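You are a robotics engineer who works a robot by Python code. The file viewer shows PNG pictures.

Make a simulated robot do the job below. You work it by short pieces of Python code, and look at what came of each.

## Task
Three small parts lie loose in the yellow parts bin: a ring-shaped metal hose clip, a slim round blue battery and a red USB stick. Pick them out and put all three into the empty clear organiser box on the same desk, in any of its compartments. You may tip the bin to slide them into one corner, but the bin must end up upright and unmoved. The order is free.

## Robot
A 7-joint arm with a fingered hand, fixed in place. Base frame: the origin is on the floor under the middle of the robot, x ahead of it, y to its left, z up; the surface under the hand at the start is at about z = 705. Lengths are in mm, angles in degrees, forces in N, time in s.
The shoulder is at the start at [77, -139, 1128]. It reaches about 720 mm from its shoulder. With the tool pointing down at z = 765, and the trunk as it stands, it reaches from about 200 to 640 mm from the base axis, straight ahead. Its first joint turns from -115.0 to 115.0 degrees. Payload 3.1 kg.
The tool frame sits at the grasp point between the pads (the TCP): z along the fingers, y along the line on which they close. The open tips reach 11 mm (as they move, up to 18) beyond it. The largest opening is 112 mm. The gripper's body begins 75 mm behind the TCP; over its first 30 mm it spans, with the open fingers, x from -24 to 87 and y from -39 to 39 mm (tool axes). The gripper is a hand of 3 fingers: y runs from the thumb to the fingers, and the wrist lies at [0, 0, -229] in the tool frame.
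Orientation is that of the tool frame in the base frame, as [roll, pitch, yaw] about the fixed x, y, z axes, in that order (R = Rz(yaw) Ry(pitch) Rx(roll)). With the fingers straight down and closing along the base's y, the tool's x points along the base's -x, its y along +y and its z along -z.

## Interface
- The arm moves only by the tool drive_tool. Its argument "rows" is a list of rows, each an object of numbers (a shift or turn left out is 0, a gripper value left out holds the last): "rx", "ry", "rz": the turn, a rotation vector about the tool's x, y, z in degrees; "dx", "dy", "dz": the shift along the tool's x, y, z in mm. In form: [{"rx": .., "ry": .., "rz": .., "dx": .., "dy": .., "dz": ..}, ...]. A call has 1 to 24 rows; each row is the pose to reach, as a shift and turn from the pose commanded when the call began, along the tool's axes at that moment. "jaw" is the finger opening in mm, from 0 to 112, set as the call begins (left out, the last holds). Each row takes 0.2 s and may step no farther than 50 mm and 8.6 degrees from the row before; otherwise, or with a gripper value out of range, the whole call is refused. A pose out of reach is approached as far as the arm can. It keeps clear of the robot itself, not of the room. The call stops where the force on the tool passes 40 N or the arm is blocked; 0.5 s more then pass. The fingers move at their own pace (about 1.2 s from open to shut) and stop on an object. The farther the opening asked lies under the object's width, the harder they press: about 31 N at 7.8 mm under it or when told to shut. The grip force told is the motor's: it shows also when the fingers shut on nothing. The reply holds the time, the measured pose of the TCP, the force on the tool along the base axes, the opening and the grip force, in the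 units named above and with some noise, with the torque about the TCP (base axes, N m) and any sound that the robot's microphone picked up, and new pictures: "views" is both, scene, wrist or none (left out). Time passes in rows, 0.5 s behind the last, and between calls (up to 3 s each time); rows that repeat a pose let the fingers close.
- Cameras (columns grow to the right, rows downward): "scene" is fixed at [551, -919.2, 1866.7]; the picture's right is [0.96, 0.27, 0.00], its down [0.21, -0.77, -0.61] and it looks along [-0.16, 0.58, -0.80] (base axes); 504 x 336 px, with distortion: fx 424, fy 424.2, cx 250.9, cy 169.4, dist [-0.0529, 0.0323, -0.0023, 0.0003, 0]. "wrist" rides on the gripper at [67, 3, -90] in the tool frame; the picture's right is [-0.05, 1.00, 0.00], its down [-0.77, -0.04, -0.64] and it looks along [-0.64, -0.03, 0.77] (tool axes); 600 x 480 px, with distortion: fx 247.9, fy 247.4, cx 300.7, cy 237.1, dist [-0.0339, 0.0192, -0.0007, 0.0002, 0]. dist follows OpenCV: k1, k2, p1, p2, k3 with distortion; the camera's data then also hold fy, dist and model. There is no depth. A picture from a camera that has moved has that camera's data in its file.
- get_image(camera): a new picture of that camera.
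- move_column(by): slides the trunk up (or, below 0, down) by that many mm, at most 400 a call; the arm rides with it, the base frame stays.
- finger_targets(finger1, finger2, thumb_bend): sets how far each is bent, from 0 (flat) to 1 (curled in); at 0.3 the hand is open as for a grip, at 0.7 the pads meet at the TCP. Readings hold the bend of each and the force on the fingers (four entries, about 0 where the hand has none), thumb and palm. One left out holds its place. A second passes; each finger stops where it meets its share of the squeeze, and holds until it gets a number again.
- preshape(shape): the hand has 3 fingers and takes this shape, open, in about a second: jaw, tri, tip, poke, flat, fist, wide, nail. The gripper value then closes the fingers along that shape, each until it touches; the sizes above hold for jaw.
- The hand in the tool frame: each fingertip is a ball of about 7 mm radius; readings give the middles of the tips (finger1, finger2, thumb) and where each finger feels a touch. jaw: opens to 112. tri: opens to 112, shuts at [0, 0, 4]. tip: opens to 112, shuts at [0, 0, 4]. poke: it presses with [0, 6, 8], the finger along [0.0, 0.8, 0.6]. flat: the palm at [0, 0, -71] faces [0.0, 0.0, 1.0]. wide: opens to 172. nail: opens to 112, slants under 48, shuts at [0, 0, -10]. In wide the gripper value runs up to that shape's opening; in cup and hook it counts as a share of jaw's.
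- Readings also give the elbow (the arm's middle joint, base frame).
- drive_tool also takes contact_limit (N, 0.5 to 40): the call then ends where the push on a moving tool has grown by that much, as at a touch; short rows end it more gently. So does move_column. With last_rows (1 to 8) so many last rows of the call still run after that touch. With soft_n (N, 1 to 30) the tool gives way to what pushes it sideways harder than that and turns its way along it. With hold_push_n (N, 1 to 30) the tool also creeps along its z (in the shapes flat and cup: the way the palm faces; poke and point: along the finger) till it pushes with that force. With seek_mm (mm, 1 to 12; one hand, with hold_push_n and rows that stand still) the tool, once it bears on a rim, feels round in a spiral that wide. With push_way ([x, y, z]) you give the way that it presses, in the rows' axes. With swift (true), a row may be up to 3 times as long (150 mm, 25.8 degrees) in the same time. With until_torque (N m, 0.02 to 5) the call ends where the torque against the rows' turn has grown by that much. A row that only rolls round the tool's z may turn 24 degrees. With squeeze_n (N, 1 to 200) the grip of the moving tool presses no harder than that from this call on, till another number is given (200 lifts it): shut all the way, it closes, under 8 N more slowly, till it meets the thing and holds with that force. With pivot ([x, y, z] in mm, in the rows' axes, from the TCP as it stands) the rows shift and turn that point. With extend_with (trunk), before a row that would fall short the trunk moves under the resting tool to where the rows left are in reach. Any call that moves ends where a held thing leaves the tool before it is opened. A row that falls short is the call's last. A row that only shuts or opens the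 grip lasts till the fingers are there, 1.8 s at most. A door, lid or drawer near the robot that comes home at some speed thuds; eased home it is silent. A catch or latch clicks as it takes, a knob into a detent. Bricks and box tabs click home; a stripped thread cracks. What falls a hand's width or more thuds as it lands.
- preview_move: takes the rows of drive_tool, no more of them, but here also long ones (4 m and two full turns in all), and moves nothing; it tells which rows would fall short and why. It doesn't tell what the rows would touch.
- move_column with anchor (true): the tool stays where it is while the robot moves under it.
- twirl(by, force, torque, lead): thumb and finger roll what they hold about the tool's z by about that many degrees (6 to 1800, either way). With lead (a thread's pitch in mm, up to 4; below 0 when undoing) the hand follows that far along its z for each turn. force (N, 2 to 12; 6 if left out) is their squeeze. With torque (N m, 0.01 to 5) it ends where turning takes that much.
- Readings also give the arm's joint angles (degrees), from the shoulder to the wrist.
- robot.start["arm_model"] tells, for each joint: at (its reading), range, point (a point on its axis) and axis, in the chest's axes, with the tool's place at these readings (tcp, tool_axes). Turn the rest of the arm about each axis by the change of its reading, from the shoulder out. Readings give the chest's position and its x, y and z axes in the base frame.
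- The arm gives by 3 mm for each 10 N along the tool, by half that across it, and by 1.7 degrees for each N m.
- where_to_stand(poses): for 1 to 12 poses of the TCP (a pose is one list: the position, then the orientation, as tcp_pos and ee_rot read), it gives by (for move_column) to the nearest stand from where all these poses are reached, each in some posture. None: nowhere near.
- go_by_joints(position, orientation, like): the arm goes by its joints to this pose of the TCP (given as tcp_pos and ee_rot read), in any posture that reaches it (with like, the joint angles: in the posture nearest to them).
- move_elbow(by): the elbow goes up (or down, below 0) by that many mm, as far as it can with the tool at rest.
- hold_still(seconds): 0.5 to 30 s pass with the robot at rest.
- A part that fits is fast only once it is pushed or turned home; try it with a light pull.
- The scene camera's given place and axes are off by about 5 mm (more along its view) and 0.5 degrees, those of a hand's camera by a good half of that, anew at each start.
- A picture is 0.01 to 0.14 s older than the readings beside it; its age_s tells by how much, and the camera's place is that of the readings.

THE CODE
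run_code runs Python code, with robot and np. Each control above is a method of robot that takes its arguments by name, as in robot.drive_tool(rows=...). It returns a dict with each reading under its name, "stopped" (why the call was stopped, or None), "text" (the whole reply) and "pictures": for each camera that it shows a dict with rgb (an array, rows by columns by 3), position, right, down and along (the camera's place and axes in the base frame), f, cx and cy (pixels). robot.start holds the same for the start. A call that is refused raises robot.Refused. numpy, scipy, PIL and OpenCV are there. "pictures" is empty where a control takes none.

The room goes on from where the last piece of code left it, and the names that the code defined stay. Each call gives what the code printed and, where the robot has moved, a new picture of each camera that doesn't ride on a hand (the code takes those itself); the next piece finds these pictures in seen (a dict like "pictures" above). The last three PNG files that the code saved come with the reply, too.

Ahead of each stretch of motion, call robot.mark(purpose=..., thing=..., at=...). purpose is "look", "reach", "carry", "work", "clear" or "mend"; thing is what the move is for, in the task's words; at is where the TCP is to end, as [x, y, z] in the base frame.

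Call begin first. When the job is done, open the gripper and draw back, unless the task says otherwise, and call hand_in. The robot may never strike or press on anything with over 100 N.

Request:
begin()

```text
The code runs in /workdir/runs/start0.
t: 0.0
tcp_pos: [223.6, -358.1, 1071.0]
ee_rot: [179.9, 0.0, -180.0]
force: [-0.6, -0.6, -0.4]
torque: [0.01, -0.01, 0.02]
gripper_width: 111.9
grip_force: 0.2
shape: jaw
bend: [0.3, 0.3, 0.3]
finger forces: [0.0, 0.1, 0.0, 0.1, 0.1, 0.1]
fingertips: [[9.8, 61.8, 5.0], [-10.3, 62.4, 5.2], [-0.1, -63.3, 4.4]]
joint angles: [83.2, -27.3, 3.5, 115.4, 0.0, 61.1, -145.8]
elbow: [105.1, -175.9, 1382.1]
trunk travel left (down, up): [-725.0, 265.0]
chest position: [0.1, -1.3, 1148.1]
chest axes: [[1.0, 0.0002, 0.0002], [-0.0002, 1.0, 0.001], [-0.0002, -0.001, 1.0]]
at 0 s; pictures: scene
```

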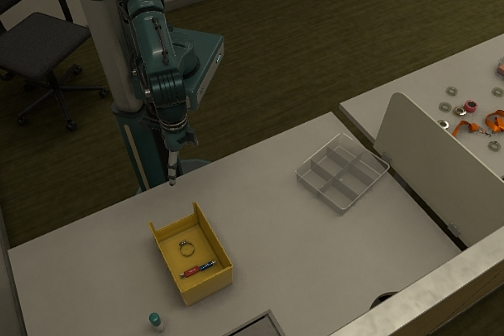

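```python
import numpy as np, cv2
from PIL import Image
print({k:v for k,v in robot.start.items() if k not in('pictures','text')})
s=robot.get_image(camera='scene'); w=robot.get_image(camera='wrist')
print(s.keys())
for r in (s,w):
    for k,p in r['pictures'].items():
        print(k,{a:b for a,b in p.items() if a!='rgb'})
S=s['pictures']['scene'];W=w['pictures']['wrist']
Image.fromarray(S['rgb']).resize((1512,1008),Image.LANCZOS).save('s.png')
Image.fromarray(W['rgb']).resize((1200,960),Image.LANCZOS).save('w.png')
Image.fromarray(S['rgb'][190:320,130:260]).resize((1040,1040),Image.BICUBIC).save('s2.png')
```

```text
{'stopped': None, 't': 0.0, 'tcp_pos': [223.6, -358.1, 1071.0], 'ee_rot': [179.9, 0.0, -180.0], 'force': [-0.6, -0.6, -0.4], 'torque': [0.01, -0.01, 0.02], 'gripper_width': 111.9, 'grip_force': 0.2, 'shape': 'jaw', 'bend': [0.3, 0.3, 0.3], 'finger forces': [0.0, 0.1, 0.0, 0.1, 0.1, 0.1], 'fingertips': [[9.8, 61.8, 5.0], [-10.3, 62.4, 5.2], [-0.1, -63.3, 4.4]], 'joint angles': [83.2, -27.3, 3.5, 115.4, 0.0, 61.1, -145.8], 'elbow': [105.1, -175.9, 1382.1], 'trunk travel left (down, up)': [-725.0, 265.0], 'chest position': [0.1, -1.3, 1148.1], 'chest axes': [[1.0, 0.0002, 0.0002], [-0.0002, 1.0, 0.001], [-0.0002, -0.001, 1.0]], 'arm_model': {'at': [83.15, -27.33, 3.5, 115.45, -0.01, 61.05, -145.83], 'range': [[-112.0, 112.0], [-135.0, 135.0], [-18.0, 155.0], [2.0, 147.0], [-164.0, 164.0], [-115.0, 115.0], [-172.0, 172.0]], 'point': [[60.3, 1.1, -99.9], [77.0, -137.8, -19.8], [77.0, -137.8, 0.2], [103.8, -177.0, 233.3], [148.6, -243.1, 227.4], [224.6, -355.0, 152.8], [224.5, -355.1, 82.8]], 'axis': [[-0.0002, -0.001, -1.0], [-0.0002, -0.001, -1.0], [0.8273, 0.5617, -0.0008], [0.8273, 0.5617, -0.0008], [0.4914, -0.7245, -0.4833], [0.8273, 0.5618, -0.0009], [-0.0003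, -0.0012, -1.0]], 'slides': [False, False, False, False, False, False, False], 'tcp': [224.5, -355.2, -76.0], 'tool_axes': [[-1.0, -0.0001, 0.0003], [-0.0001, 1.0, -0.0012], [-0.0003, -0.0012, -1.0]]}}
dict_keys(['stopped', 'text', 'taken', 'pictures'])
scene {'position': array([ 551. , -919.2, 1866.7]), 'right': array([0.9636, 0.2674, 0.    ]), 'down': array([ 0.2127, -0.7665, -0.606 ]), 'along': array([-0.1621,  0.5839, -0.7955]), 'f': 424.0, 'cx': 250.9, 'cy': 169.4, 'fy': 424.2, 'dist': array([-0.0529,  0.0323, -0.0023,  0.0003,  0.    ]), 'model': 'radial', 'age_s': 0.032}
wrist {'position': array([ 157.9, -354.7, 1161.2]), 'right': array([4.650e-02, 9.989e-01, 8.000e-04]), 'down': array([ 0.7702, -0.0364,  0.6368]), 'along': array([ 0.6361, -0.029 , -0.771 ]), 'f': 247.9, 'cx': 300.7, 'cy': 237.1, 'fy': 247.4, 'dist': array([-0.0339,  0.0192, -0.0007,  0.0002,  0.    ]), 'model': 'radial', 'age_s': 0.055}
at 0 s; pictures: s.png, w.png, s2.png
```

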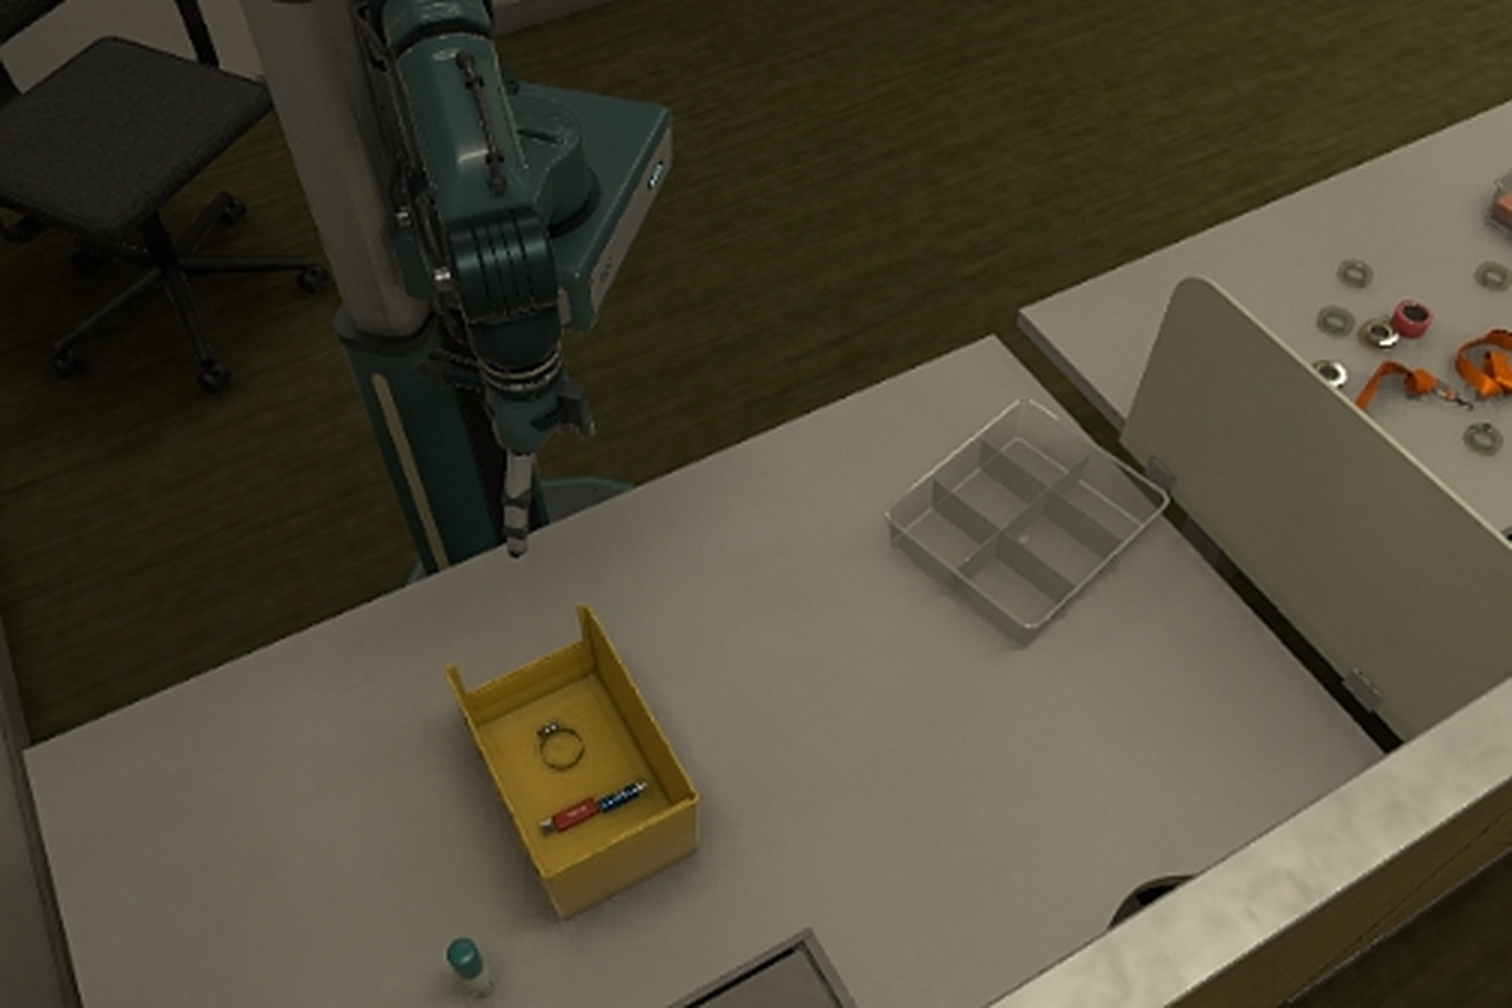

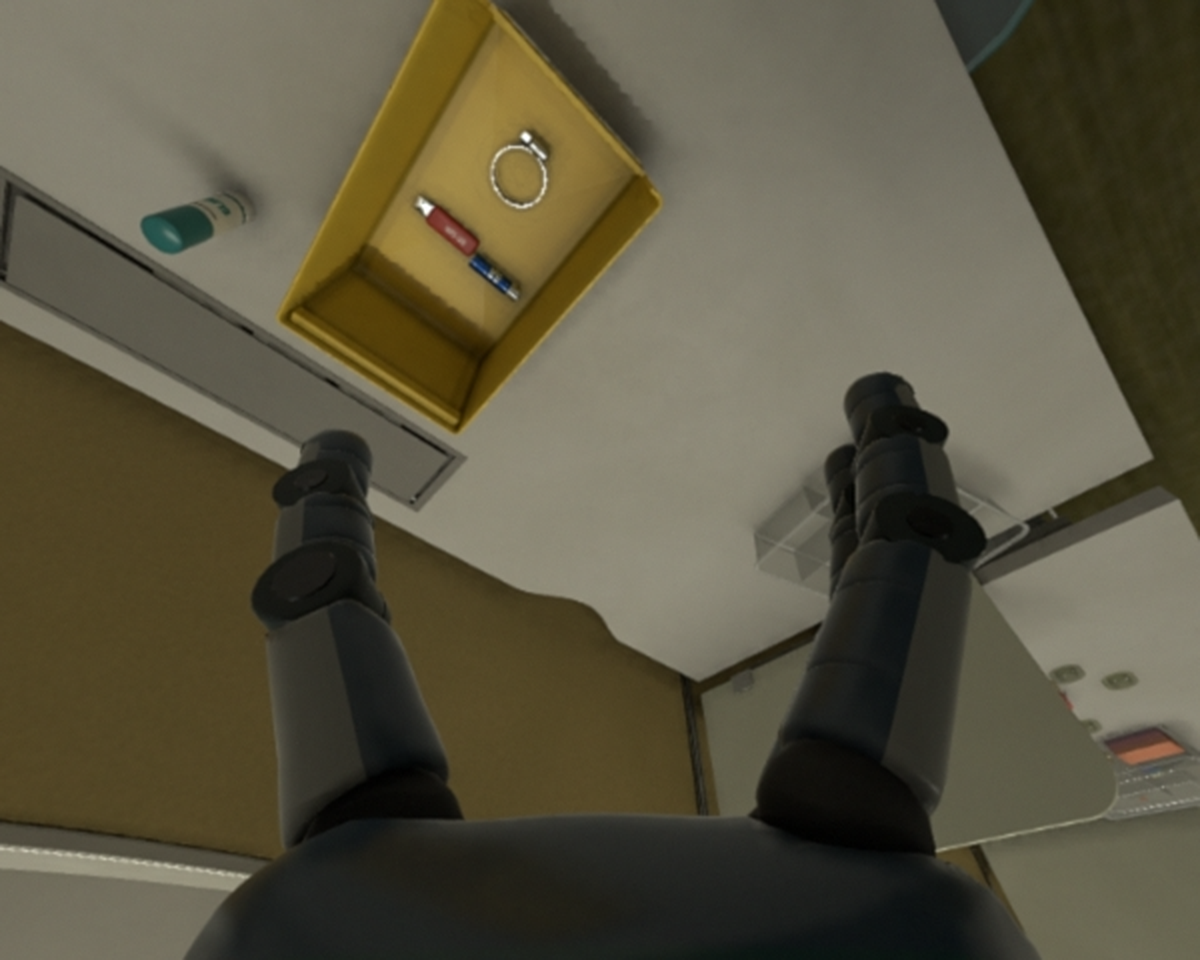

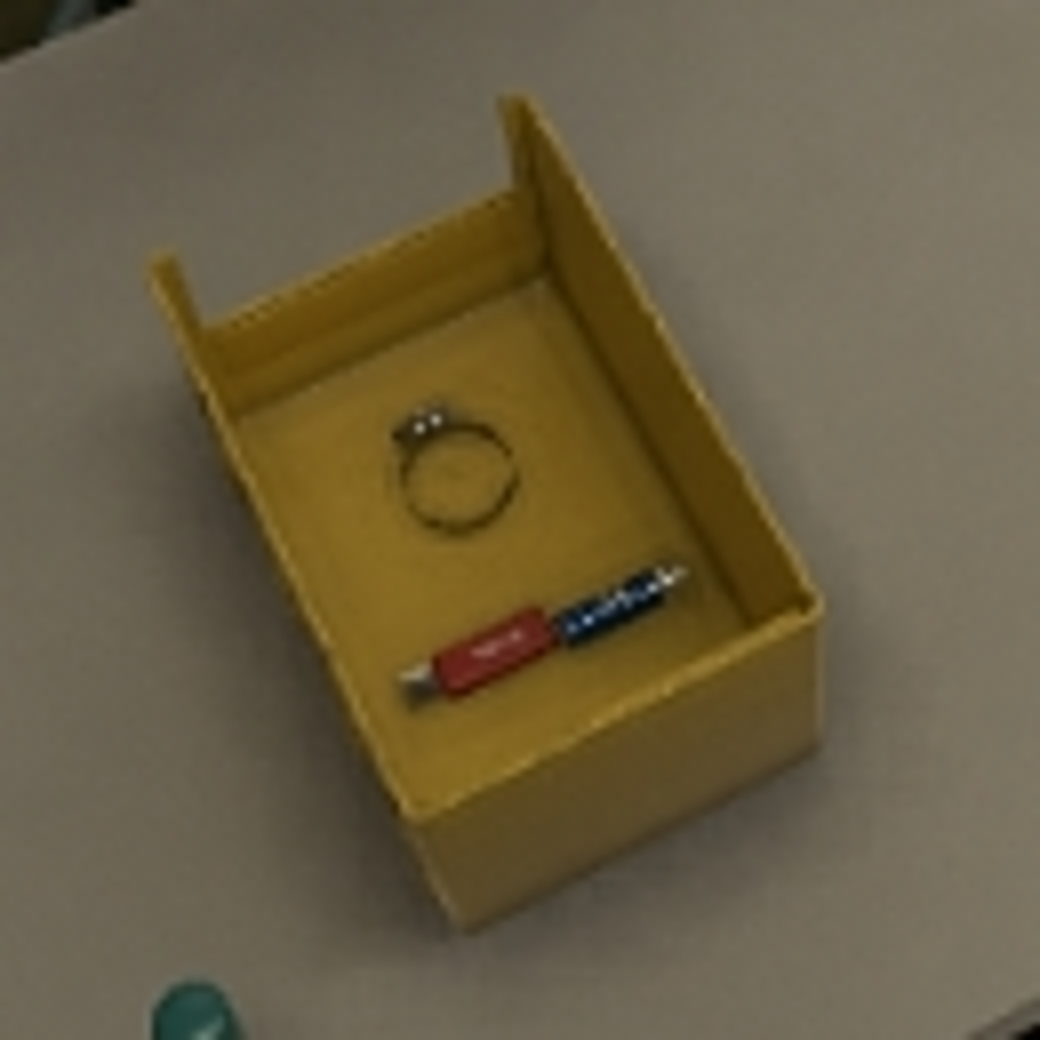

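```python
from scipy.spatial.transform import Rotation as Rot
def Kof(p): return np.array([[p['f'],0,p['cx']],[0,p['fy'],p['cy']],[0,0,1]])
def ray(p,uv):
    q=cv2.undistortPoints(np.array([[uv]],float),Kof(p),np.array(p['dist'],float))[0,0]
    d=q[0]*p['right']+q[1]*p['down']+p['along']
    return np.array(p['position'],float),d/np.linalg.norm(d)
def onz(p,uv,z):
    o,d=ray(p,uv); return o+d*(z-o[2])/d[2]
def tri(*pairs):
    A=np.zeros((3,3));b=np.zeros(3);rs=[]
    for p,uv in pairs:
        o,d=ray(p,uv);M=np.eye(3)-np.outer(d,d);A+=M;b+=M@o;rs.append((o,M))
    x=np.linalg.solve(A,b)
    return x.round(1),[round(float(np.linalg.norm(M@(x-o))),1) for o,M in rs]
def proj(p,X):
    X=np.atleast_2d(np.array(X,float))-p['position']
    c=np.stack([X@p['right'],X@p['down'],X@p['along']],1)
    return cv2.projectPoints(c,np.zeros(3),np.zeros(3),Kof(p),np.array(p['dist'],float))[0][:,0]
def s2(x,y): return (130+(x+.5)/8-.5,190+(y+.5)/8-.5)
def w2(x,y): return ((x+.5)/2-.5,(y+.5)/2-.5)
def s3(x,y): return ((x+.5)/3-.5,(y+.5)/3-.5)
P={'ringc':(s2(460,477),w2(520,176)),'screw':(s2(425,423),w2(534,146)),
'usbtip':(s2(403,690),w2(418,201)),'usbend':(s2(552,625),w2(475,249)),'usbred':(s2(495,650),w2(453,231)),
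'batend':(s2(686,572),w2(518,295)),'batstart':(s2(560,632),w2(474,260)),
'rim backL':(s2(412,822),w2(280,319)),'rim backR':(s2(822,607),w2(458,433)),'rim frontR':(s2(522,97),w2(661,201)),
'floorFR':(s2(548,277),w2(632,175)),'floorFL':(s2(235,418),w2(497,22)),'glue':(s3(463,950),w2(160,232)),'desk corner':(s3(995,335),w2(1153,459))}
for k,(a,b) in P.items(): print(k,tri((S,a),(W,b)), onz(S,a,710).round(),onz(W,b,710).round())
for uv in [(885,515),(1025,398),(1170,498),(1030,628)]: print('org top',[onz(S,s3(*uv),z).round() for z in (735,745,755)])
for uv in [(893,548),(1025,646)]: print('org bot',onz(S,s3(*uv),705).round())
print(onz(S,s2(465,933),705),onz(S,s2(820,745),705))
Image.fromarray(W['rgb'][0:230,130:350]).resize((1100,1150),Image.BICUBIC).save('w.png')
Image.fromarray(S['rgb'][120:230,285:405]).resize((1080,990),Image.BICUBIC).save('s2.png')
```

```text
ringc (array([ 216.8, -420. ,  728. ]), [0.7, 0.7]) [ 211. -413.  710.] [ 220. -422.  710.]
screw (array([ 197.8, -405.7,  734.4]), [0.2, 0.2]) [ 190. -395.  710.] [ 200. -409.  710.]
usbtip (array([ 228.2, -503.4,  728. ]), [2.5, 2.5]) [ 221. -498.  710.] [ 233. -508.  710.]
usbend (array([ 268.4, -465.5,  725.3]), [0.3, 0.3]) [ 264. -460.  710.] [ 273. -469.  710.]
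usbred (array([ 252.8, -480.5,  726.9]), [0.9, 0.9]) [ 248. -474.  710.] [ 257. -485.  710.]
batend (array([ 308.4, -434.4,  727.9]), [0.6, 0.6]) [ 305. -426.  710.] [ 314. -438.  710.]
batstart (array([ 274.5, -468. ,  729.9]), [2.0, 2.0]) [ 268. -461.  710.] [ 282. -472.  710.]
rim backL (array([ 277.1, -582.7,  833.8]), [2.4, 2.4]) [ 242. -544.  710.] [ 325. -667.  710.]
rim backR (array([ 378.3, -479.7,  835.3]), [0.2, 0.2]) [ 357. -426.  710.] [ 463. -528.  710.]
rim frontR (array([ 218.1, -323.1,  842.5]), [0.1, 0.1]) [ 175. -246.  710.] [ 243. -310.  710.]
floorFR (array([ 220.2, -334.4,  733.5]), [0.3, 0.3]) [ 214. -322.  710.] [ 223. -334.  710.]
floorFL (array([ 128.9, -421.5,  731.8]), [1.4, 1.4]) [ 119. -413.  710.] [ 129. -424.  710.]
glue (array([ 225.9, -652.3,  807.5]), [0.9, 0.9]) [ 195. -628.  710.] [ 246. -734.  710.]
desk corner (array([538.9, 277.4, 709.5]), [3.6, 3.6]) [538. 282. 710.] [537. 271. 710.]
org top [array([464., -57., 735.]), array([464., -65., 745.]), array([465., -72., 755.])]
org top [array([589., 160., 735.]), array([589., 151., 745.]), array([589., 141., 755.])]
org top [array([770.,  52., 735.]), array([768.,  44., 745.]), array([766.,  35., 755.])]
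org top [array([ 641., -162.,  735.]), array([ 640., -169.,  745.]), array([ 639., -175.,  755.])]
org bot [480. -77. 705.]
org bot [ 641. -166.  705.]
[ 272.76874907 -574.70526455  705.        ] [ 371.5527322  -475.38705908  705.        ]
at 0 s; pictures: w.png, s2.png
```

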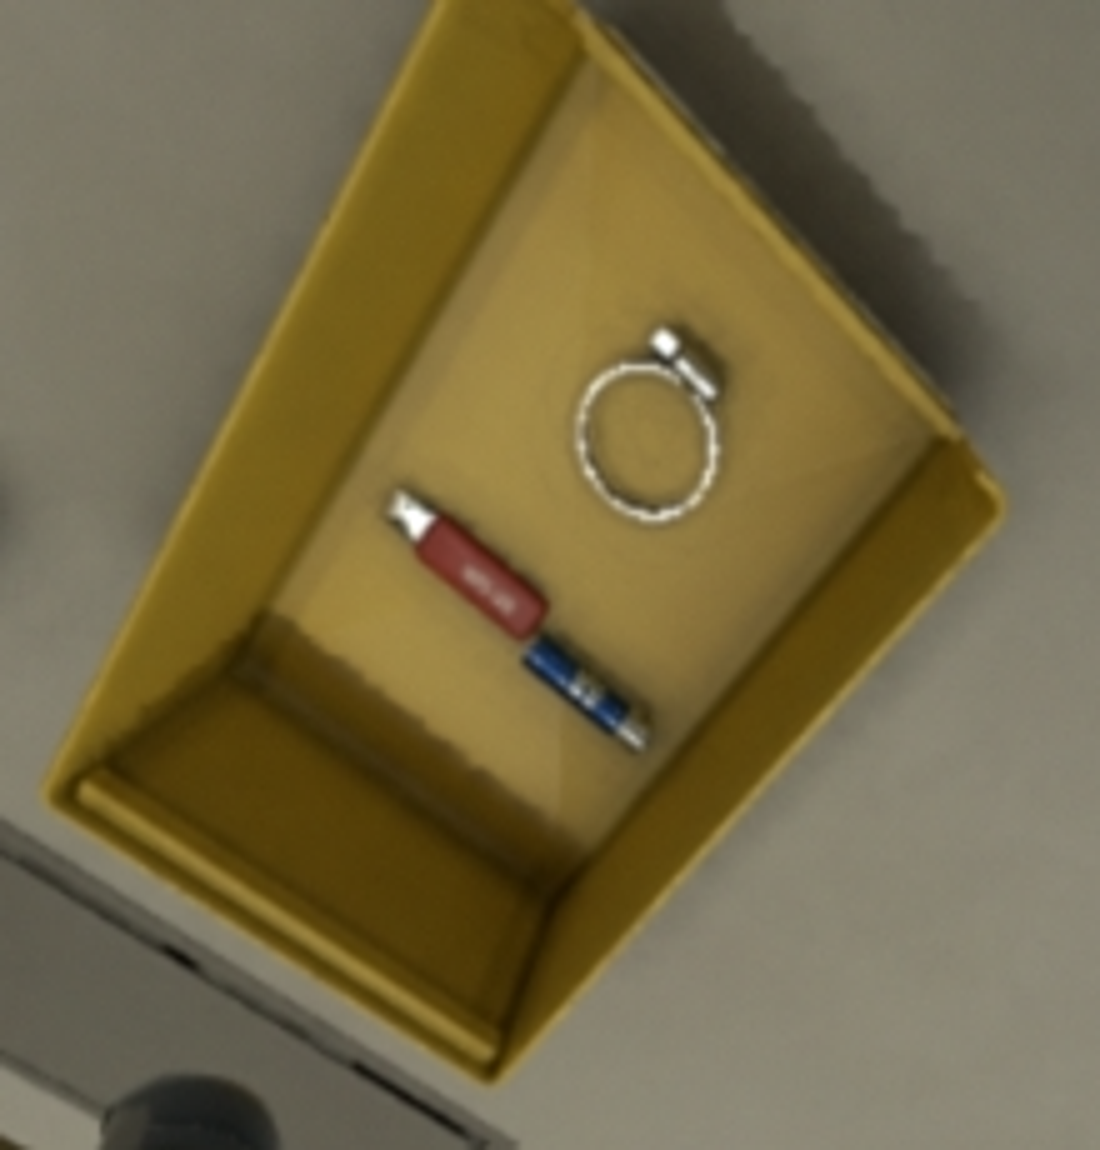

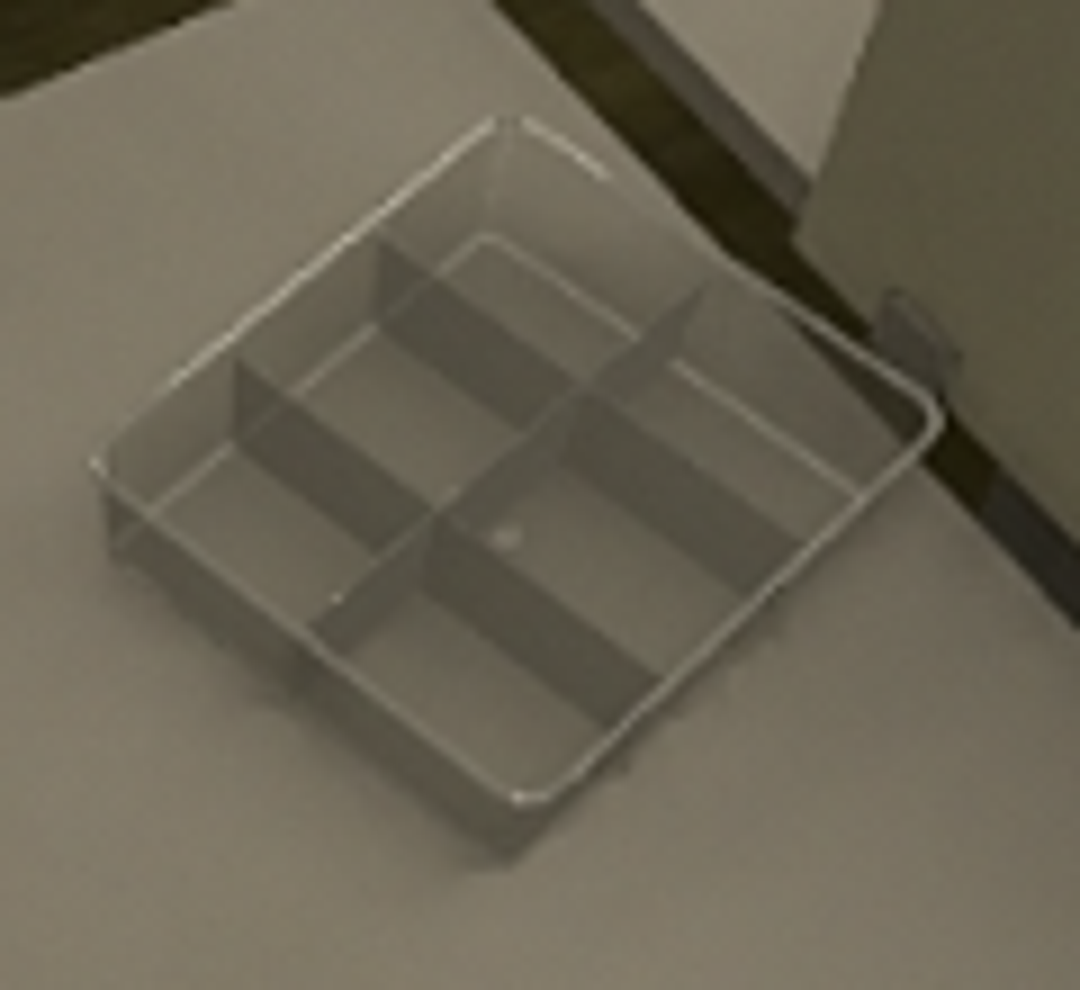

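```python
from scipy.spatial.transform import Slerp
from scipy.interpolate import CubicSpline, PchipInterpolator
last=robot.start
def Rof(r): return Rot.from_euler('xyz',r['ee_rot'],degrees=True)
def Rdown(xdir,tilt=0):
    # tool x at angle xdir in the base, z down; tilt>0 raises the camera side
    return Rot.from_euler('z',xdir,degrees=True)*Rot.from_euler('x',180,degrees=True)*Rot.from_euler('y',tilt,degrees=True)
def torow(p,R,p0,R0):
    d=R0.inv().apply(np.array(p)-p0); rv=(R0.inv()*R).as_rotvec(degrees=True)
    return dict(dx=float(d[0]),dy=float(d[1]),dz=float(d[2]),rx=float(rv[0]),ry=float(rv[1]),rz=float(rv[2]))
def cur():
    R=Rof(last); x=R.apply([1,0,0])
    return np.array(last['tcp_pos'],float),R,np.degrees(np.arctan2(x[1],x[0])),np.degrees(np.arcsin(x[2]))
def plan(wps,step=40,rstep=7.5,n=None):
    # wps: [x,y,z,xdir,tilt]; smooth path from the present pose, eased at both ends
    p0,R0,a0,t0=cur()
    a0+=360*round((wps[0][3]-a0)/360)
    Q=np.array([[*p0,a0,t0]]+[list(w)+[0]*(5-len(w)) for w in wps],float)
    met=lambda D: np.maximum(np.linalg.norm(D[:,:3],axis=1)/step,np.linalg.norm(D[:,3:],axis=1)/rstep)
    s=np.r_[0,np.cumsum(met(np.diff(Q,axis=0)))]
    f=PchipInterpolator(s,Q); ss=np.linspace(0,s[-1],600); D=f(ss)
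    L=np.r_[0,np.cumsum(met(np.diff(D,axis=0)))]
    N=n or max(2,int(np.ceil(L[-1]+1.3)))
    v=np.ones(N); v[0]=.5; v[-1]=.35
    if N>4: v[-2]=.75
    c=np.cumsum(v)/v.sum()*L[-1]
    G=f(np.interp(c,L,ss))
    return [torow(g[:3],Rdown(g[3],g[4]),p0,R0) for g in G],G
def show(r,keys=('stopped','t','tcp_pos','ee_rot','force','torque','gripper_width','grip_force','finger forces','fingertips','joint angles')):
    print({k:r.get(k) for k in keys}); 
    ex=[l for l in r['text'].split('\n') if not any(l.startswith(k) for k in ('t:','tcp_pos','ee_rot','force:','torque','gripper_width','grip_force','shape','bend','finger forces','fingertips','joint angles','elbow','trunk','chest'))]
    if ex: print(ex)
def drive(rows,**k):
    global last
    last=robot.drive_tool(rows=rows,**k); show(last); return last
def wrist(name='w.png',sc=2):
    p=robot.get_image(camera='wrist')['pictures']['wrist']
    Image.fromarray(p['rgb']).resize((600*sc,480*sc),Image.BICUBIC).save(name); return p
W0,S0=W,S
print(Rdown(180).as_euler('xyz',degrees=True),Rdown(0,10).apply([1,0,0]))
robot.mark(purpose='reach',thing='hose clip',at=[219,-421,712])
last=robot.preshape(shape='nail'); show(last)
rows,G=plan([[219,-421,870,135]]); print(G.round())
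drive(rows,jaw=48)
W1=wrist()
```

```text
[180.   0. 180.] [9.84807753e-01 2.12657685e-17 1.73648178e-01]
{'stopped': None, 't': 0.9, 'tcp_pos': [223.2, -358.5, 1071.1], 'ee_rot': [179.9, 0.0, -180.0], 'force': [0.2, 0.1, 0.4], 'torque': [-0.03, 0.0, -0.01], 'gripper_width': 111.9, 'grip_force': 0.0, 'finger forces': [0.0, 0.1, 0.0, 0.0, 0.1, 0.0], 'fingertips': [[9.8, 61.8, 5.0], [-10.3, 62.4, 5.2], [-0.1, -63.3, 4.4]], 'joint angles': [83.2, -27.3, 3.6, 115.3, 0.0, 61.2, -146.0]}
[[ 223. -363. 1056.  177.    0.]
 [ 222. -373. 1025.  170.    0.]
 [ 222. -382.  995.  163.    0.]
 [ 221. -392.  964.  156.    0.]
 [ 220. -401.  934.  149.    0.]
 [ 220. -411.  904.  143.    0.]
 [ 219. -418.  881.  137.    0.]
 [ 219. -421.  870.  135.    0.]]
{'stopped': None, 't': 3.0, 'tcp_pos': [218.6, -417.1, 870.4], 'ee_rot': [179.8, 0.2, 135.0], 'force': [-1.0, -0.2, -0.6], 'torque': [0.0, -0.04, 0.02], 'gripper_width': 48.3, 'grip_force': 0.0, 'finger forces': [0.0, 0.0, 0.0, 0.0, 0.0, 0.1], 'fingertips': [[10.0, 30.1, -10.2], [-10.0, 30.0, -10.5], [-0.2, -31.5, -10.2]], 'joint angles': [79.3, -14.8, 43.6, 113.1, 0.4, 23.1, -109.9]}
["joints allow a turn about the tool's z of: [300.0, -70.0]"]
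at 3 s; pictures: scene, w.png
```

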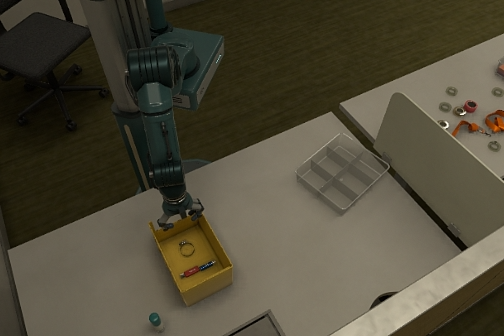

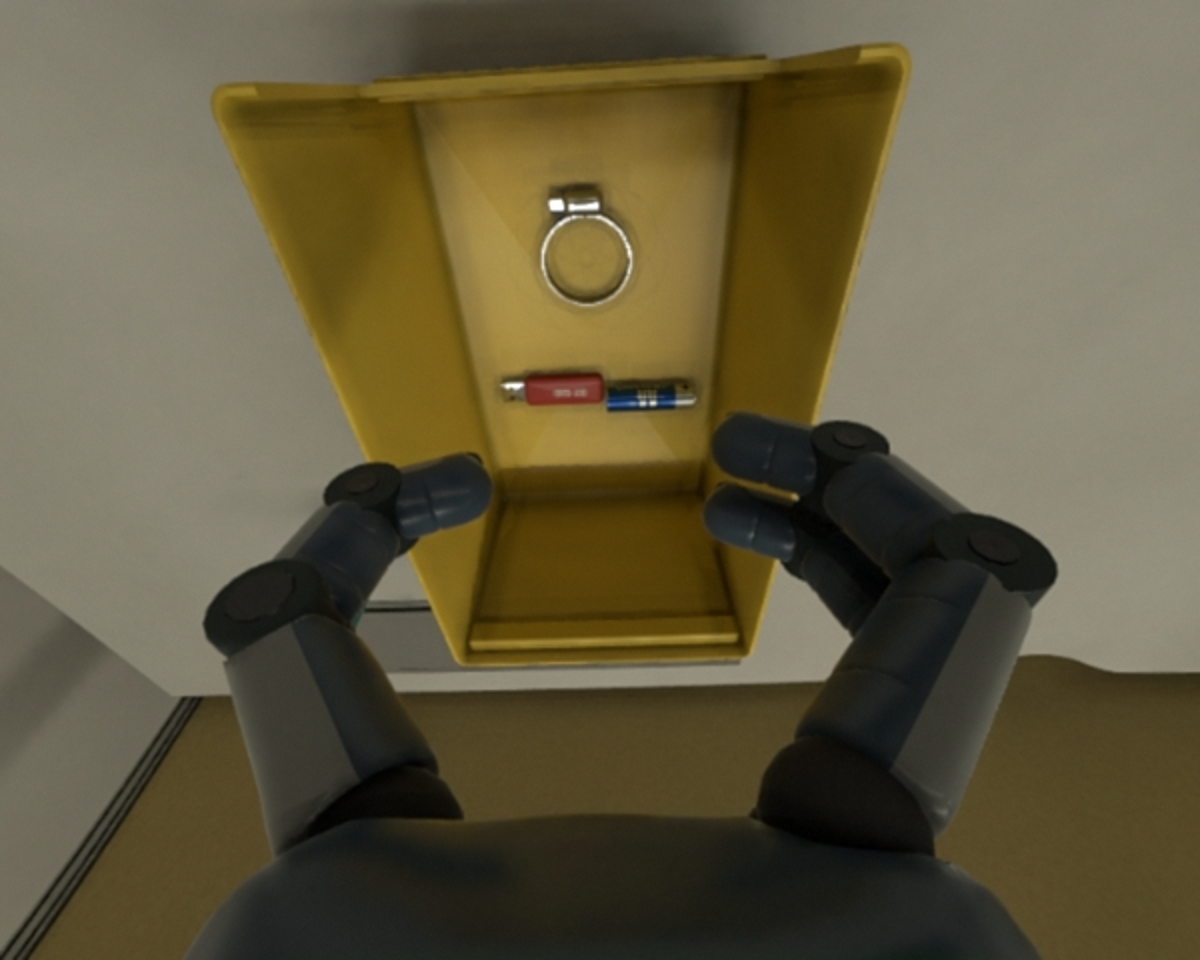

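```python
print({a:b for a,b in W1.items() if a!='rgb'})
print(last['text'])
p0,R0,_,_=cur()
print('cam in tool',R0.inv().apply(W1['position']-p0))
def toolplane(p,uv,x):
    o,d=ray(p,uv); o=R0.inv().apply(o-p0); d=R0.inv().apply(d); return (o+d*(x-o[0])/d[0]).round(1)
for n,uv,x in [('f1 pip',(995,545),20),('f1 pip out',(1057,570),18),('f1 dip',(850,438),19),('f1 tip',(745,447),10),('f2 tip',(730,513),-10),('th pip',(260,600),10),('th pip out',(204,625),8),('th dip',(360,485),9),('th tip',(465,487),0)]:
    print(n,toolplane(W1,w2(*uv),x))
def uv_(X): return np.array([(X[0]+X[1])/2**.5,(X[0]-X[1])/2**.5,X[2]]).round(1)
def wz(x,y): return (130+(x+.5)/5-.5,(y+.5)/5-.5)
P={'ringc':(wz(648,442),w2(587,260)),'screwhead':(wz(663,341),w2(557,204)),'usb text':(wz(490,590),w2(571,392)),'usb metal':(wz(410,513),w2(513,388)),
'bat text':(wz(585,690),w2(648,398)),'bat tip':(wz(645,745),w2(697,399)),'rimBL':(wz(45,800),w2(458,664)),'rimBR':(wz(492,1085),w2(753,657)),'rimFR':(wz(1005,505),w2(908,47)),
'floorBL':(wz(235,665),w2(499,500)),'floorBR':(wz(550,897),w2(703,495)),'frontwall R':(wz(960,440),w2(775,68))}
for k,(a,b) in P.items():
    X,e=tri((W0,a),(W1,b)); print(k,X,e,uv_(X))
Image.fromarray(W1['rgb'][80:220,230:370]).resize((1120,1120),Image.BICUBIC).save('w.png')
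Image.fromarray(seen['scene']['rgb'][140:320,120:260]).resize((840,1080),Image.BICUBIC).save('s2.png')
```

```text
{'position': array([ 174.2, -366.4,  960.3]), 'right': array([0.7397, 0.6729, 0.003 ]), 'down': array([ 0.5168, -0.571 ,  0.6379]), 'along': array([ 0.431 , -0.4703, -0.7701]), 'f': 247.9, 'cx': 300.7, 'cy': 237.1, 'fy': 247.4, 'dist': array([-0.0339,  0.0192, -0.0007,  0.0002,  0.    ]), 'model': 'radial', 'age_s': 0.051}
t: 3.0
tcp_pos: [218.6, -417.1, 870.4]
ee_rot: [179.8, 0.2, 135.0]
force: [-1.0, -0.2, -0.6]
torque: [0.0, -0.04, 0.02]
gripper_width: 48.3
grip_force: 0.0
shape: nail
bend: [0.57, 0.57, 0.42]
finger forces: [0.0, 0.0, 0.0, 0.0, 0.0, 0.1]
fingertips: [[10.0, 30.1, -10.2], [-10.0, 30.0, -10.5], [-0.2, -31.5, -10.2]]
joint angles: [79.3, -14.8, 43.6, 113.1, 0.4, 23.1, -109.9]
elbow: [169.1, -305.4, 1297.1]
joints allow a turn about the tool's z of: [300.0, -70.0]
trunk travel left (down, up): [-725.0, 265.0]
chest position: [0.0, -2.2, 1146.7]
chest axes: [[1.0, 0.0, 0.0], [0.0, 1.0, 0.0016], [0.0, -0.0016, 1.0]]
cam in tool [ 66.93163564   4.7693726  -90.11808495]
f1 pip [ 20.   50.7 -49.4]
f1 pip out [ 18.   57.4 -51.9]
f1 dip [ 19.   42.7 -24.7]
f1 tip [ 10.   29.3 -14.1]
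f2 tip [-10.   29.3 -11.4]
th pip [ 10.  -47.8 -46.8]
th pip out [  8.  -55.7 -49.5]
th dip [  9.  -43.4 -20.1]
th tip [  0.  -27.4 -11.1]
ringc [ 219.1 -423.7  709.6] [1.2, 1.2] [-144.7  454.5  709.6]
screwhead [ 192.  -413.3  718.7] [0.9, 0.9] [-156.5  428.   718.7]
usb text [ 259.1 -482.8  714. ] [1.2, 1.2] [-158.2  524.6  714. ]
usb metal [ 234.1 -503.8  712.6] [1.8, 1.8] [-190.7  521.8  712.6]
bat text [ 295.1 -457.5  710.8] [0.7, 0.7] [-114.8  532.2  710.8]
bat tip [ 315.6 -438.6  712.3] [0.3, 0.3] [-87.  533.3 712.3]
rimBL [ 279.1 -586.6  829.7] [2.0, 2.0] [-217.4  612.1  829.7]
rimBR [ 382.6 -483.2  829.7] [0.1, 0.1] [-71.1 612.2 829.7]
rimFR [ 221.2 -320.2  822.2] [1.2, 1.2] [-70.  382.8 822.2]
floorBL [ 276.5 -576.4  717.2] [2.4, 2.4] [-212.1  603.1  717.2]
floorBR [ 372.  -483.6  716.4] [0.3, 0.3] [-78.9 605.  716.4]
frontwall R [ 218.5 -326.3  744.2] [0.8, 0.8] [-76.2 385.2 744.2]
at 3 s; pictures: w.png, s2.png
```

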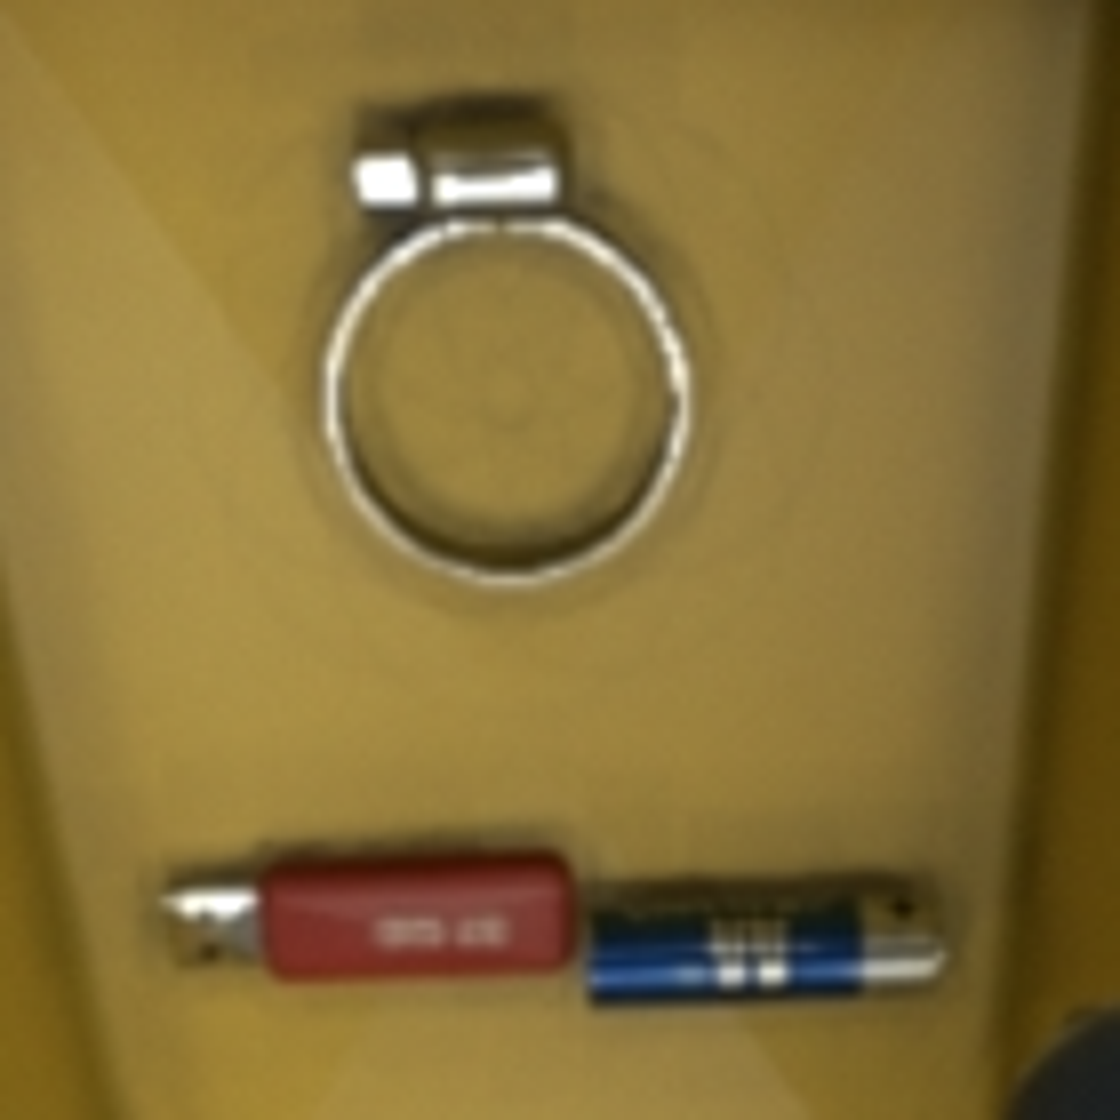

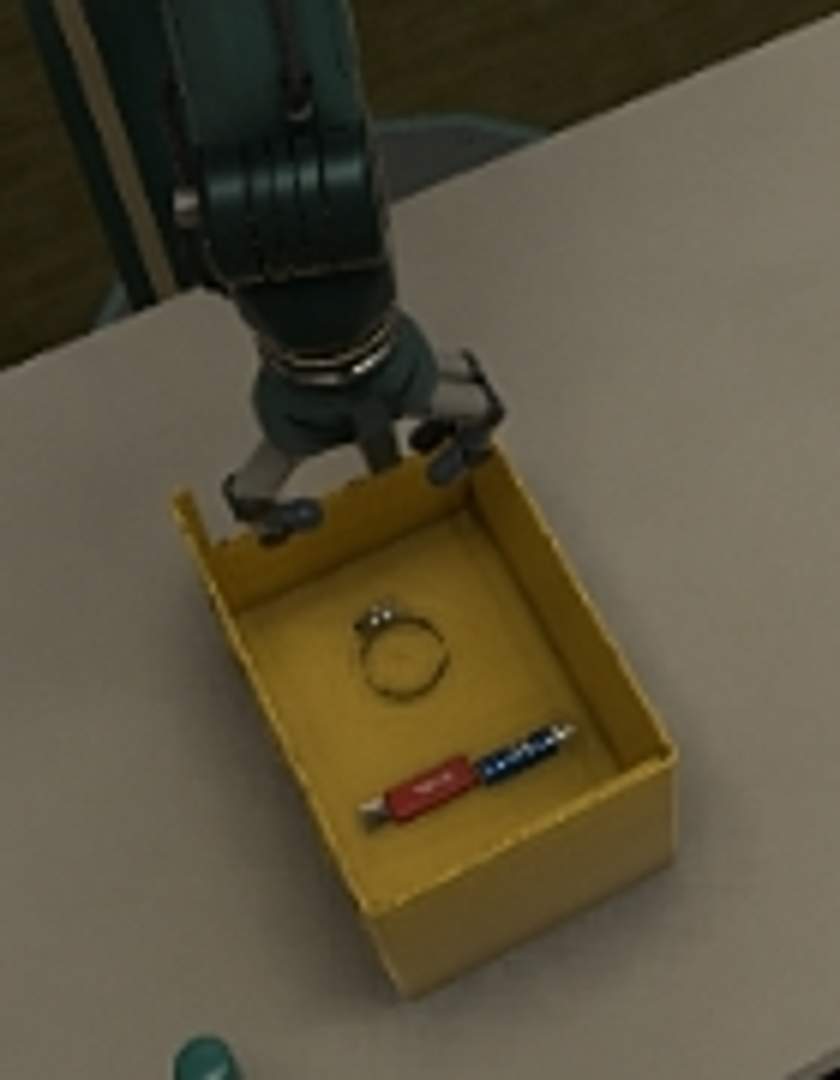

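```python
for i in range(4):
    p=robot.get_image(camera='wrist')['pictures']['wrist']; print(p['position'],p['along'])
def w8(x,y): return (230+(x+.5)/8-.5,80+(y+.5)/8-.5)
for z in (712,717):
    a=[onz(W1,w8(*q),z) for q in [(325,395),(691,395),(510,587),(505,221)]]
    print(z,[uv_(x) for x in a])
    print(' usb',[uv_(onz(W1,w8(*q),z)) for q in [(162,920),(262,925),(578,912),(420,865),(420,978)]])
    print(' bat',[uv_(onz(W1,w8(*q),z)) for q in [(588,950),(950,940),(730,895),(730,1000)]])
# camera in tool frame
CAM=dict(W1); CAM.update(position=np.array([67.,3,-90]),right=R0.inv().apply(W1['right']),down=R0.inv().apply(W1['down']),along=R0.inv().apply(W1['along']))
print(CAM['right'],CAM['down'],CAM['along'])
def overlay(p,tips,name='w.png',box=(200,150,440,310),sc=5,extra=()):
    im=cv2.resize(p['rgb'][box[1]:box[3],box[0]:box[2]],None,fx=sc,fy=sc,interpolation=cv2.INTER_CUBIC)
    im=np.clip((im/255.)**.7*255,0,255).astype(np.uint8).copy()
    f=lambda q:(int((q[0]-box[0]+.5)*sc),int((q[1]-box[1]+.5)*sc))
    for t in tips:
        q=proj(CAM,t)[0]; dep=(np.array(t)-CAM['position'])@CAM['along']
        cv2.circle(im,f(q),int(7*247.9/dep*sc),(0,255,0),1); cv2.circle(im,f(q),2,(0,255,0),-1)
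    for q in extra: cv2.circle(im,f(q),3,(255,0,255),-1)
    Image.fromarray(im).save(name)
overlay(W1,last['fingertips'])
```

```text
[ 174.2 -366.4  960.3] [ 0.431  -0.4703 -0.7701]
[ 174.2 -366.4  960.3] [ 0.431  -0.4703 -0.7701]
[ 174.2 -366.4  960.3] [ 0.431  -0.4703 -0.7701]
[ 174.2 -366.4  960.3] [ 0.431  -0.4703 -0.7701]
712 [array([-167.7,  451.6,  712. ]), array([-123.9,  453.7,  712. ]), array([-147.1,  476.1,  712. ]), array([-144.9,  433.6,  712. ])]
 usb [array([-199.8,  521.9,  712. ]), array([-185.7,  523.4,  712. ]), array([-140.6,  523.5,  712. ]), array([-162.3,  515. ,  712. ]), array([-164. ,  533.3,  712. ])]
 bat [array([-139.4,  529.8,  712. ]), array([-87.4, 530.7, 712. ]), array([-119. ,  521.9,  712. ]), array([-118.9,  539.3,  712. ])]
717 [array([-167.1,  450.2,  717. ]), array([-124.2,  452.3,  717. ]), array([-146.9,  474.2,  717. ]), array([-144.7,  432.6,  717. ])]
 usb [array([-198.5,  519.1,  717. ]), array([-184.7,  520.6,  717. ]), array([-140.5,  520.7,  717. ]), array([-161.7,  512.3,  717. ]), array([-163.4,  530.3,  717. ])]
 bat [array([-139.3,  526.9,  717. ]), array([-88.4, 527.7, 717. ]), array([-119.3,  519. ,  717. ]), array([-119.3,  536.1,  717. ])]
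[-4.72449172e-02  9.98862850e-01  6.51584255e-04] [-0.77141276 -0.03610765 -0.63534105] [-0.63462331 -0.03048503  0.77221825]
at 3 s; pictures: w.png
```

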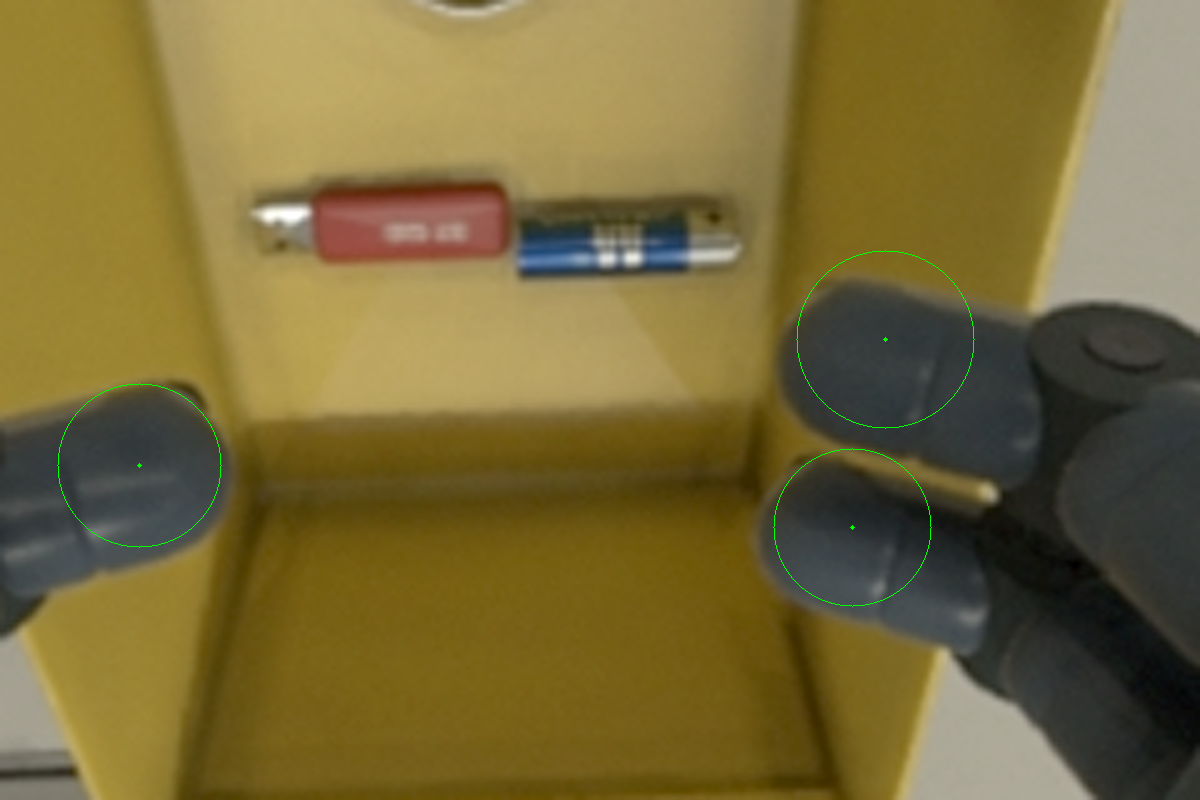

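```python
def xy(u,v): return [(u+v)/2**.5,(u-v)/2**.5]
rows,G=plan([[*xy(-145,452.5),820,135],[*xy(-145.3,453),745,135]],step=32); print(G.round())
drive(rows,jaw=52)
W2=wrist()
print(uv_(last['tcp_pos']), W2['position'])
```

```text
[[ 218. -419.  857.  135.   -0.]
 [ 217. -422.  830.  135.   -0.]
 [ 217. -423.  802.  135.    0.]
 [ 217. -423.  775.  135.    0.]
 [ 218. -423.  755.  135.    0.]
 [ 218. -423.  745.  135.    0.]]
{'stopped': None, 't': 5.2, 'tcp_pos': [217.1, -425.6, 745.3], 'ee_rot': [-179.7, -0.1, 135.0], 'force': [1.1, -0.7, 0.0], 'torque': [-0.01, -0.01, 0.0], 'gripper_width': 51.4, 'grip_force': 0.0, 'finger forces': [0.1, 0.0, 0.0, 0.0, 0.0, 0.0], 'fingertips': [[10.6, 32.7, -6.7], [-10.0, 32.4, -6.7], [0.0, -33.0, -8.2]], 'joint angles': [77.9, -12.0, 71.9, 96.1, -1.5, 12.0, -109.4]}
["joints allow a turn about the tool's z of: [300.0, -70.0]"]
[-147.4  454.5  745.3] [ 172.8 -376.4  835.3]
at 5 s; pictures: scene, w.png
```

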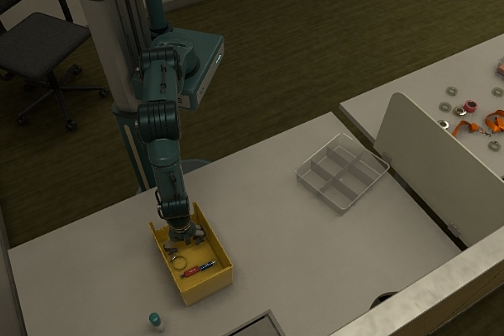

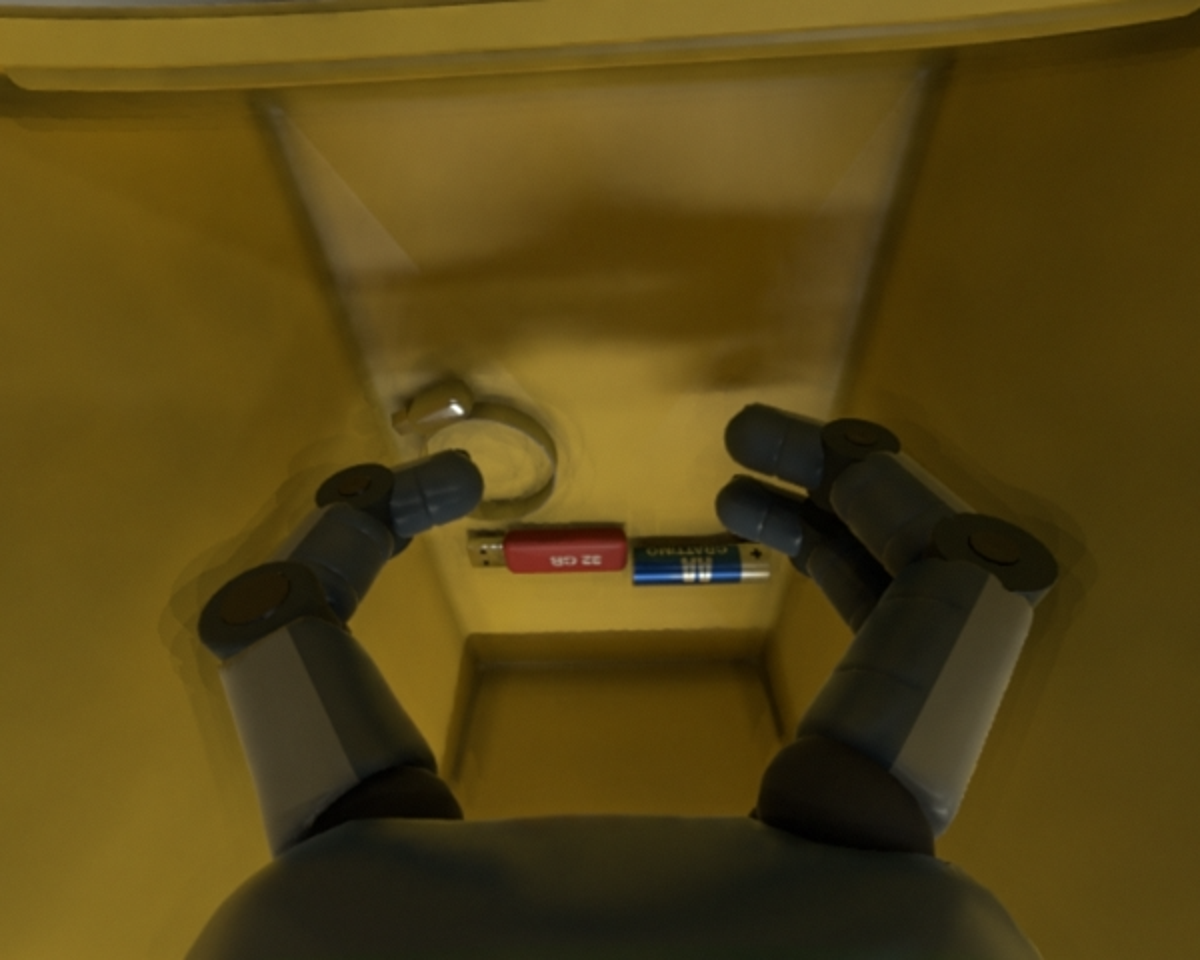

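```python
print(last['text'])
S2=robot.get_image(camera='scene')['pictures']['scene']
W2=robot.get_image(camera='wrist')['pictures']['wrist']
a=np.hstack([S0['rgb'][190:320,130:260],S2['rgb'][190:320,130:260]])
Image.fromarray(a).resize((1560,780),Image.BICUBIC).save('s2.png')
im=W2['rgb'][170:310,180:400]; im=np.clip((im/255.)**.7*255,0,255).astype(np.uint8)
Image.fromarray(im).resize((1320,840),Image.BICUBIC).save('w.png')
P={'usb text':(w2(571,392),w2(576,561)),'bat text':(w2(648,398),w2(696,570)),'bat tip':(w2(697,399),w2(772,562)),'floorBL':(w2(499,500),w2(474,667)),'floorBR':(w2(703,495),w2(762,663))}
for k,(a,b) in P.items():
    X,e=tri((W1,a),(W2,b)); print(k,X,e,uv_(X))
```

```text
t: 5.2
tcp_pos: [217.1, -425.6, 745.3]
ee_rot: [-179.7, -0.1, 135.0]
force: [1.1, -0.7, 0.0]
torque: [-0.01, -0.01, 0.0]
gripper_width: 51.4
grip_force: 0.0
shape: nail
bend: [0.54, 0.54, 0.42]
finger forces: [0.1, 0.0, 0.0, 0.0, 0.0, 0.0]
fingertips: [[10.6, 32.7, -6.7], [-10.0, 32.4, -6.7], [0.0, -33.0, -8.2]]
joint angles: [77.9, -12.0, 71.9, 96.1, -1.5, 12.0, -109.4]
elbow: [185.8, -350.4, 1190.4]
joints allow a turn about the tool's z of: [300.0, -70.0]
trunk travel left (down, up): [-725.0, 265.0]
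chest position: [0.1, -2.4, 1146.7]
chest axes: [[1.0, 0.0, -0.0001], [0.0, 1.0, 0.0017], [0.0001, -0.0017, 1.0]]
usb text [ 255.3 -480.2  721.3] [0.3, 0.3] [-159.   520.1  721.3]
bat text [ 289.1 -454.5  721.9] [0.6, 0.6] [-117.   525.8  721.9]
bat tip [ 314.6 -438.5  713.7] [0.0, 0.0] [-87.6 532.5 713.7]
floorBL [ 276.9 -582.6  710.8] [0.0, 0.0] [-216.2  607.8  710.8]
floorBR [ 377.3 -486.8  709.9] [0.3, 0.3] [-77.4 611.  709.9]
at 5 s; pictures: s2.png, w.png
```

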